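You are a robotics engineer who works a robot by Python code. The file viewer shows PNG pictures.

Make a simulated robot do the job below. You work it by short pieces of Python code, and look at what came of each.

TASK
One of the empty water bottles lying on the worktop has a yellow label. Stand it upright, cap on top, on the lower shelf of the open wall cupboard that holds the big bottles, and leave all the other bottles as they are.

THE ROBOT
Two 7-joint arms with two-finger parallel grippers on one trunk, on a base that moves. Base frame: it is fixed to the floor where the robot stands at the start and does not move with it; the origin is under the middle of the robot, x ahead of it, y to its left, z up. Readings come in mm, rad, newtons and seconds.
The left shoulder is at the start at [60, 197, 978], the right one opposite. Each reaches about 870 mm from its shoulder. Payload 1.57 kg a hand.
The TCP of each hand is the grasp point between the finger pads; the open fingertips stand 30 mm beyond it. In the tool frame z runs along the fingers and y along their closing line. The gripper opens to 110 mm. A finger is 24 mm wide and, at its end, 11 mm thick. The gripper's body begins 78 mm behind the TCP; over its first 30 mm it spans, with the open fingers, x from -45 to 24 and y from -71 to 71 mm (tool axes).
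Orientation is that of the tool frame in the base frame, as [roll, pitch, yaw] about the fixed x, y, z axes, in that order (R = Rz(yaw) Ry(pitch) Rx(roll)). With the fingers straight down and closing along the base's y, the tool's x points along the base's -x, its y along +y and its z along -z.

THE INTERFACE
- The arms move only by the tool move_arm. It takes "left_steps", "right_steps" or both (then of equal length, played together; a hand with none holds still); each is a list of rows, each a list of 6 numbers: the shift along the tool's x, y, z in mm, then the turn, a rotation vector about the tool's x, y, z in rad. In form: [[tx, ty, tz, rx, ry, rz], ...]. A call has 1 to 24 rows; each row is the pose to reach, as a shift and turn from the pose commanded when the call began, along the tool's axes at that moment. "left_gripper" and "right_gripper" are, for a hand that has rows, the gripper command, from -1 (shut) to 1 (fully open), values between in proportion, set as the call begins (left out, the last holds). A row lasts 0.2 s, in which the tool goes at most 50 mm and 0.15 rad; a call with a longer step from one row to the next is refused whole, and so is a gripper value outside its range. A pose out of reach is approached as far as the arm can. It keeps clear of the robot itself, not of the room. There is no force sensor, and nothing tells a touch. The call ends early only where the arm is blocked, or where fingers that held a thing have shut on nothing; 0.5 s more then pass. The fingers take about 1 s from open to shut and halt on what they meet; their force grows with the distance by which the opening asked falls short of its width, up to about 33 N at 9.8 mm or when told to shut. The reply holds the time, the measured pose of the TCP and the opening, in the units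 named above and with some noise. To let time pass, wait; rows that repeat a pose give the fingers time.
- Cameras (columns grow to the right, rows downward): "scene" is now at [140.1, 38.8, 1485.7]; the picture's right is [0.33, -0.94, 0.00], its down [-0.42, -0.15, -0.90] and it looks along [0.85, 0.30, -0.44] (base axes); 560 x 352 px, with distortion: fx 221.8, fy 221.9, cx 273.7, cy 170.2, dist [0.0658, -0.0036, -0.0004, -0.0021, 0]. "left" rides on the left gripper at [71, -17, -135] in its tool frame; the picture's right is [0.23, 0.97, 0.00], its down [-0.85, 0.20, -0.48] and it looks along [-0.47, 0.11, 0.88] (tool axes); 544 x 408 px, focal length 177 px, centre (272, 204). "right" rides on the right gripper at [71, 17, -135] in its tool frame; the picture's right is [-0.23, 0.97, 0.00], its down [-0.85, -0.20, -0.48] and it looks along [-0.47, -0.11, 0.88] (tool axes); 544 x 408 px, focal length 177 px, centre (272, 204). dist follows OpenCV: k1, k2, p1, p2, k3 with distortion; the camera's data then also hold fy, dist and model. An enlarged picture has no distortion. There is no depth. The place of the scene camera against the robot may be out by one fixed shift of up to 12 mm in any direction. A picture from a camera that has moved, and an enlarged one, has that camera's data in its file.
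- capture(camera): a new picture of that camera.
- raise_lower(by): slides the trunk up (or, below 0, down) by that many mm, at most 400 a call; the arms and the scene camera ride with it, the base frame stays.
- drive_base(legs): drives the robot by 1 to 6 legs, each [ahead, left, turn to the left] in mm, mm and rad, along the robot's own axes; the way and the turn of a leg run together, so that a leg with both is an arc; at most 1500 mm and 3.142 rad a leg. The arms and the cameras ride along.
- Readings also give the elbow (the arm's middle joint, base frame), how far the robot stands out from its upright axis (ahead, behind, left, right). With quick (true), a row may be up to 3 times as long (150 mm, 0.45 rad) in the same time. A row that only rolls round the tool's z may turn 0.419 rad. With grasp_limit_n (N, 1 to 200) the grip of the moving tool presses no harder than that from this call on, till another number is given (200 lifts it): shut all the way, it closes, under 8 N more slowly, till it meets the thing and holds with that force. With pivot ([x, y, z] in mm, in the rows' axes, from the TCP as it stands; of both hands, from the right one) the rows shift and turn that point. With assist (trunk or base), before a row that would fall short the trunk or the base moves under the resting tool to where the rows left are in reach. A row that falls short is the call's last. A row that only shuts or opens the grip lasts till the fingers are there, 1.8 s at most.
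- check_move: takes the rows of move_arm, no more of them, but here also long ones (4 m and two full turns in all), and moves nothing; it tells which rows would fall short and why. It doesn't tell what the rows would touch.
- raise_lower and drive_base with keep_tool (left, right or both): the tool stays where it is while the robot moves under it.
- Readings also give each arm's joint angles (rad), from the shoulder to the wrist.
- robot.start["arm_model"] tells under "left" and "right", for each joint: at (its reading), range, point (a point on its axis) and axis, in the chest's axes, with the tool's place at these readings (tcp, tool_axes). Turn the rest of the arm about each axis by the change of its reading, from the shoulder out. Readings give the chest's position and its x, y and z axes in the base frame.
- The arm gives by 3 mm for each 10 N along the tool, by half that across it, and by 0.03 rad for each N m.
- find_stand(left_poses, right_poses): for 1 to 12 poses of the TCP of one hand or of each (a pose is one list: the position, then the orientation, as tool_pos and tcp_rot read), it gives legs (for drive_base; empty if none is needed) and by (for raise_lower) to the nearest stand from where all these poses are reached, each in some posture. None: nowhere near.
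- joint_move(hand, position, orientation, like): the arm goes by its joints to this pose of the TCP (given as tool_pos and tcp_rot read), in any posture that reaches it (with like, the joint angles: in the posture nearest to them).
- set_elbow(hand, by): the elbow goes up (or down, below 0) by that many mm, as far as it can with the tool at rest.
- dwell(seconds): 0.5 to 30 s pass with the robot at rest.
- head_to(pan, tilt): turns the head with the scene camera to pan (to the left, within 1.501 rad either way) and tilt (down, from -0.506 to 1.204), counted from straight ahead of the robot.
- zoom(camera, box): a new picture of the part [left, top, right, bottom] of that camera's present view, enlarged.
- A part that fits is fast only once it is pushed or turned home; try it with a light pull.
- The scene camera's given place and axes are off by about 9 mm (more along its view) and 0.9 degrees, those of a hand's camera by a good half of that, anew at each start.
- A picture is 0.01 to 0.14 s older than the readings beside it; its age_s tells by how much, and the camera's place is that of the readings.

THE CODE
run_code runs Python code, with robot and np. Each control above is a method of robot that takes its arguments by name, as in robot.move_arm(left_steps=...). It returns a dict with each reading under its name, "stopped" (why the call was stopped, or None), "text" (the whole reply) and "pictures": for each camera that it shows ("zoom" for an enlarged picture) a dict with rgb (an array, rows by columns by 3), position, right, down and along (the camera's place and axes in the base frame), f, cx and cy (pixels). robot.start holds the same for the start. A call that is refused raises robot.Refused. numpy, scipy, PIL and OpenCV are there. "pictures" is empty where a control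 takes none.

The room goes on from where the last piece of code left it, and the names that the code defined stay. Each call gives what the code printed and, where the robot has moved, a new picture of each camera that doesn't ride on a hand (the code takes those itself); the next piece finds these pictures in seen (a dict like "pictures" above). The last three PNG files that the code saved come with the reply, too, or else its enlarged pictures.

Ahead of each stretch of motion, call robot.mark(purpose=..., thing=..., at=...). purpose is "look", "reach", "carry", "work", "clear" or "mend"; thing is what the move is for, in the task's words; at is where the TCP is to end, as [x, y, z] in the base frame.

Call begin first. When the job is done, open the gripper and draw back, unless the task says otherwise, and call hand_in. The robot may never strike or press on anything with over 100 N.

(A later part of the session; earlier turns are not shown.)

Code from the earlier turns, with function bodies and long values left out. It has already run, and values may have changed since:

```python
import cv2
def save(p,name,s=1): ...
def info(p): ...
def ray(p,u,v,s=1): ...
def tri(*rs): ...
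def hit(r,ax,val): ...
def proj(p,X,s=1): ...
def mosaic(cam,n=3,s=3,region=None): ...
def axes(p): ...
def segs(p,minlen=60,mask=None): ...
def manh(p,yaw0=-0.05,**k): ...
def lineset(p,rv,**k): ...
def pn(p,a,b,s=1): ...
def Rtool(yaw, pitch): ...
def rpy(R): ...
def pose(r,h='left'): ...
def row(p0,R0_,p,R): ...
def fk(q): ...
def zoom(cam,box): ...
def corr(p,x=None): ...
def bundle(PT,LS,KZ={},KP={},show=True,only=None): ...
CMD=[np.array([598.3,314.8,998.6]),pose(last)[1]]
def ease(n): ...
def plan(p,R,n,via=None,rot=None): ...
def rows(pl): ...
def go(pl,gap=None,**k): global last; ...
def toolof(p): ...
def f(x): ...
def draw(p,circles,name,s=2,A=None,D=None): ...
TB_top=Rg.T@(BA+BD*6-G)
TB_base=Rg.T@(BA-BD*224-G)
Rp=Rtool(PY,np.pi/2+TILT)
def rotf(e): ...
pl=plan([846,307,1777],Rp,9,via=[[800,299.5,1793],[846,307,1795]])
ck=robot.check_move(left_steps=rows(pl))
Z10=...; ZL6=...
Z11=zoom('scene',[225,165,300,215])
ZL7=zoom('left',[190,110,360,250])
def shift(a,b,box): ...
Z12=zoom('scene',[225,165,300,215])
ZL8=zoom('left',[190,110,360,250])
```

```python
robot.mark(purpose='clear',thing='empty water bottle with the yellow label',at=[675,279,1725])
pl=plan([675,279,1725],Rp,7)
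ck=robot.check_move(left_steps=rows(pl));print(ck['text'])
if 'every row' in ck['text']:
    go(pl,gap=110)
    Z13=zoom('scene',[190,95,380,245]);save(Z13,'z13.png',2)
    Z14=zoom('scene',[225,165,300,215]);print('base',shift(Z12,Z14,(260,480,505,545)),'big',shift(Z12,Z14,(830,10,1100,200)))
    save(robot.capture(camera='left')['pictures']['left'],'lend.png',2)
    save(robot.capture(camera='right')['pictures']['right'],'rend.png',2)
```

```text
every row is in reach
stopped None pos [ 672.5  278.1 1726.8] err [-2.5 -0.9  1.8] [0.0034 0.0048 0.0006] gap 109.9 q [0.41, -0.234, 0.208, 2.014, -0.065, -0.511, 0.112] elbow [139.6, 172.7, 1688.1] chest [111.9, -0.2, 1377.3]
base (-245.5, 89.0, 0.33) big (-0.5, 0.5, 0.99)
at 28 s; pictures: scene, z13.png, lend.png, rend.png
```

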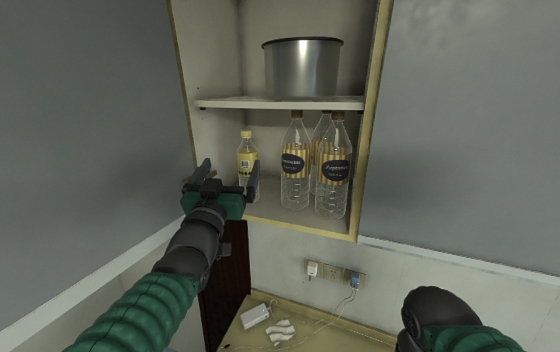

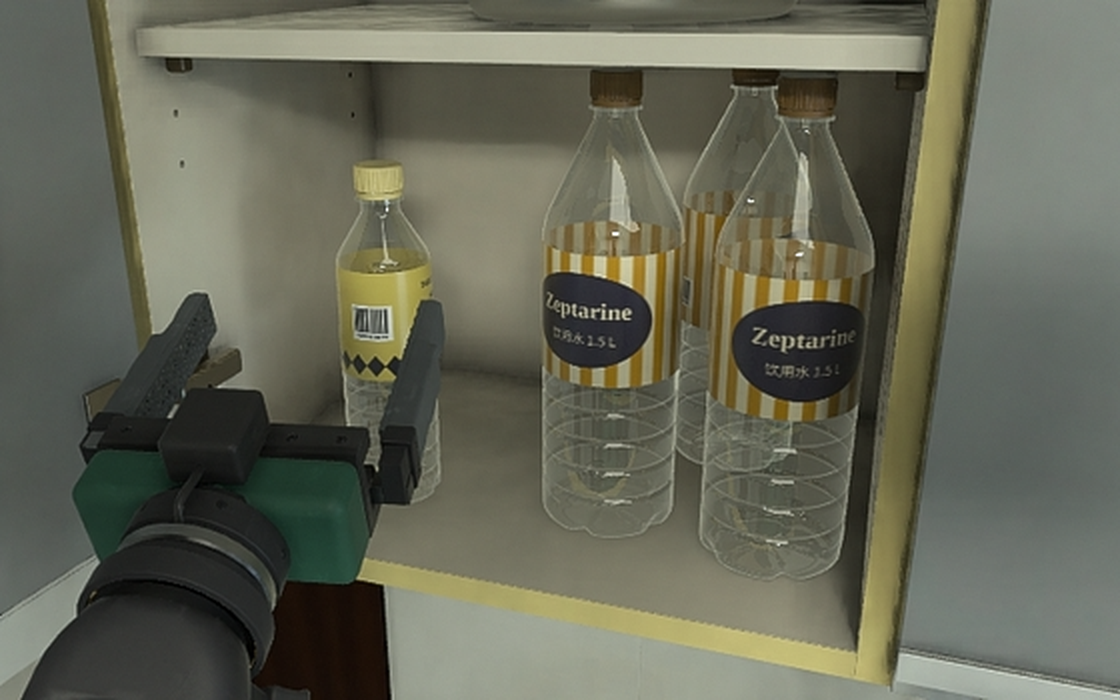

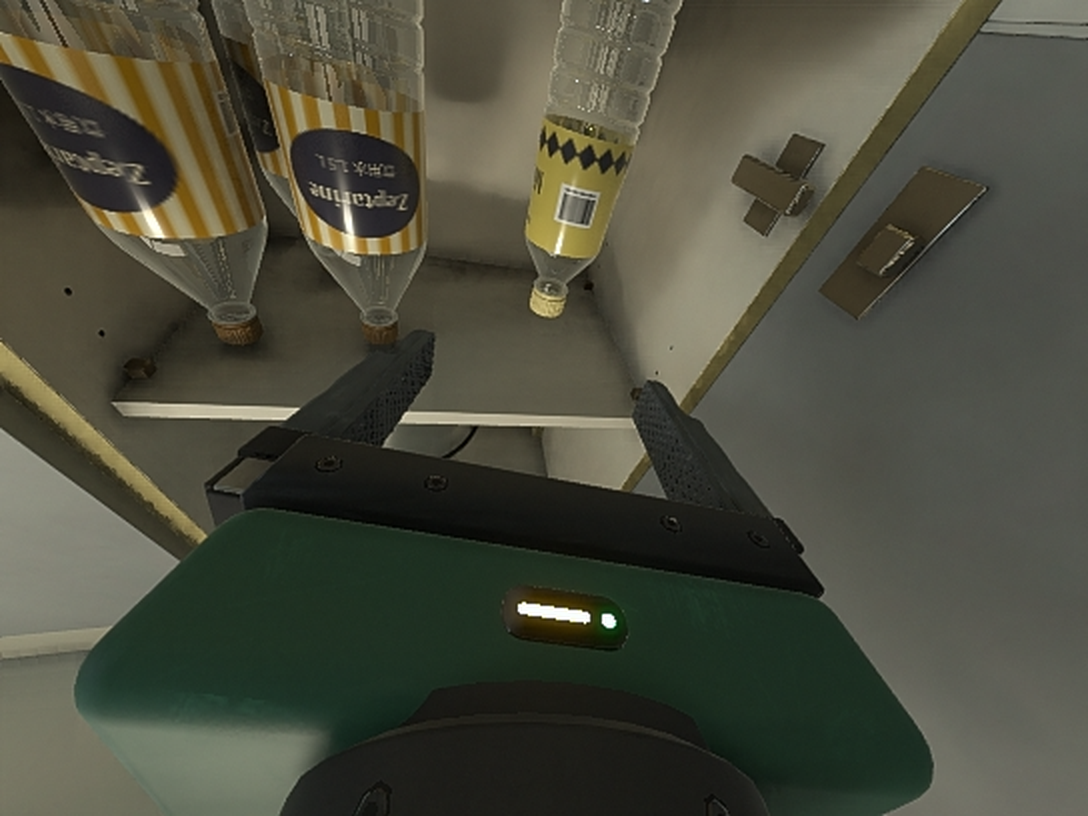

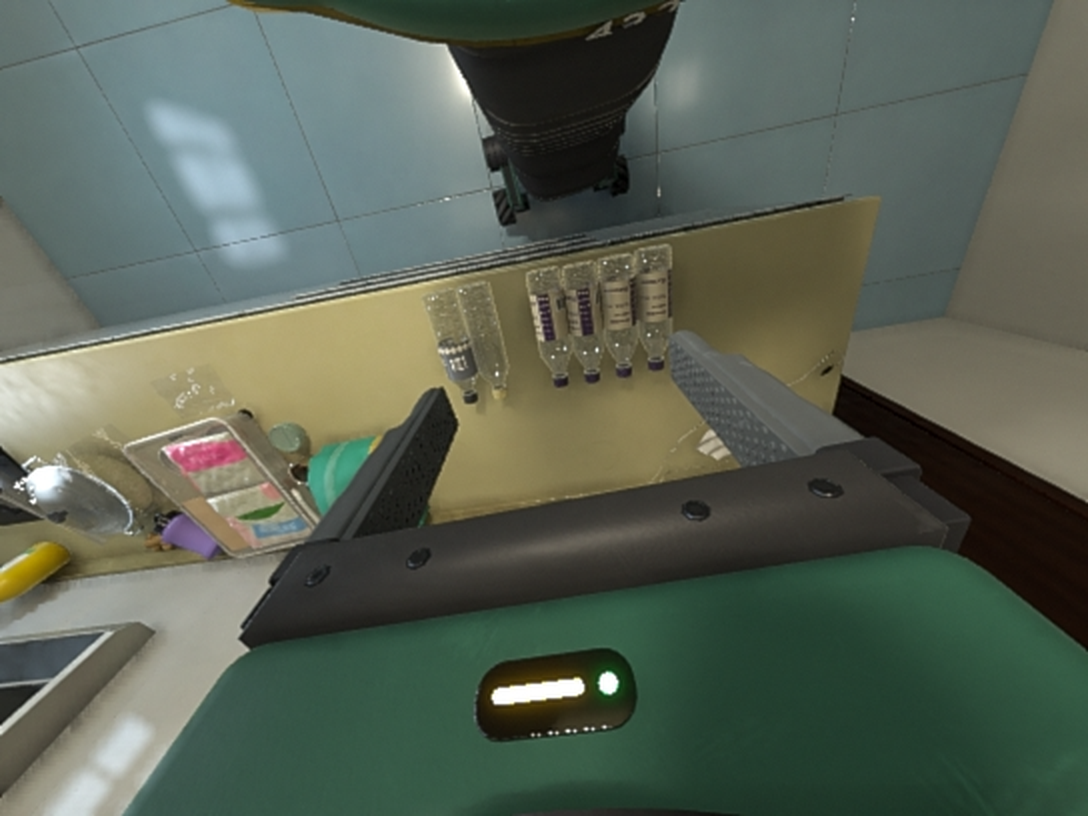

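Request:
hand_in()

```text
Handed in.
```

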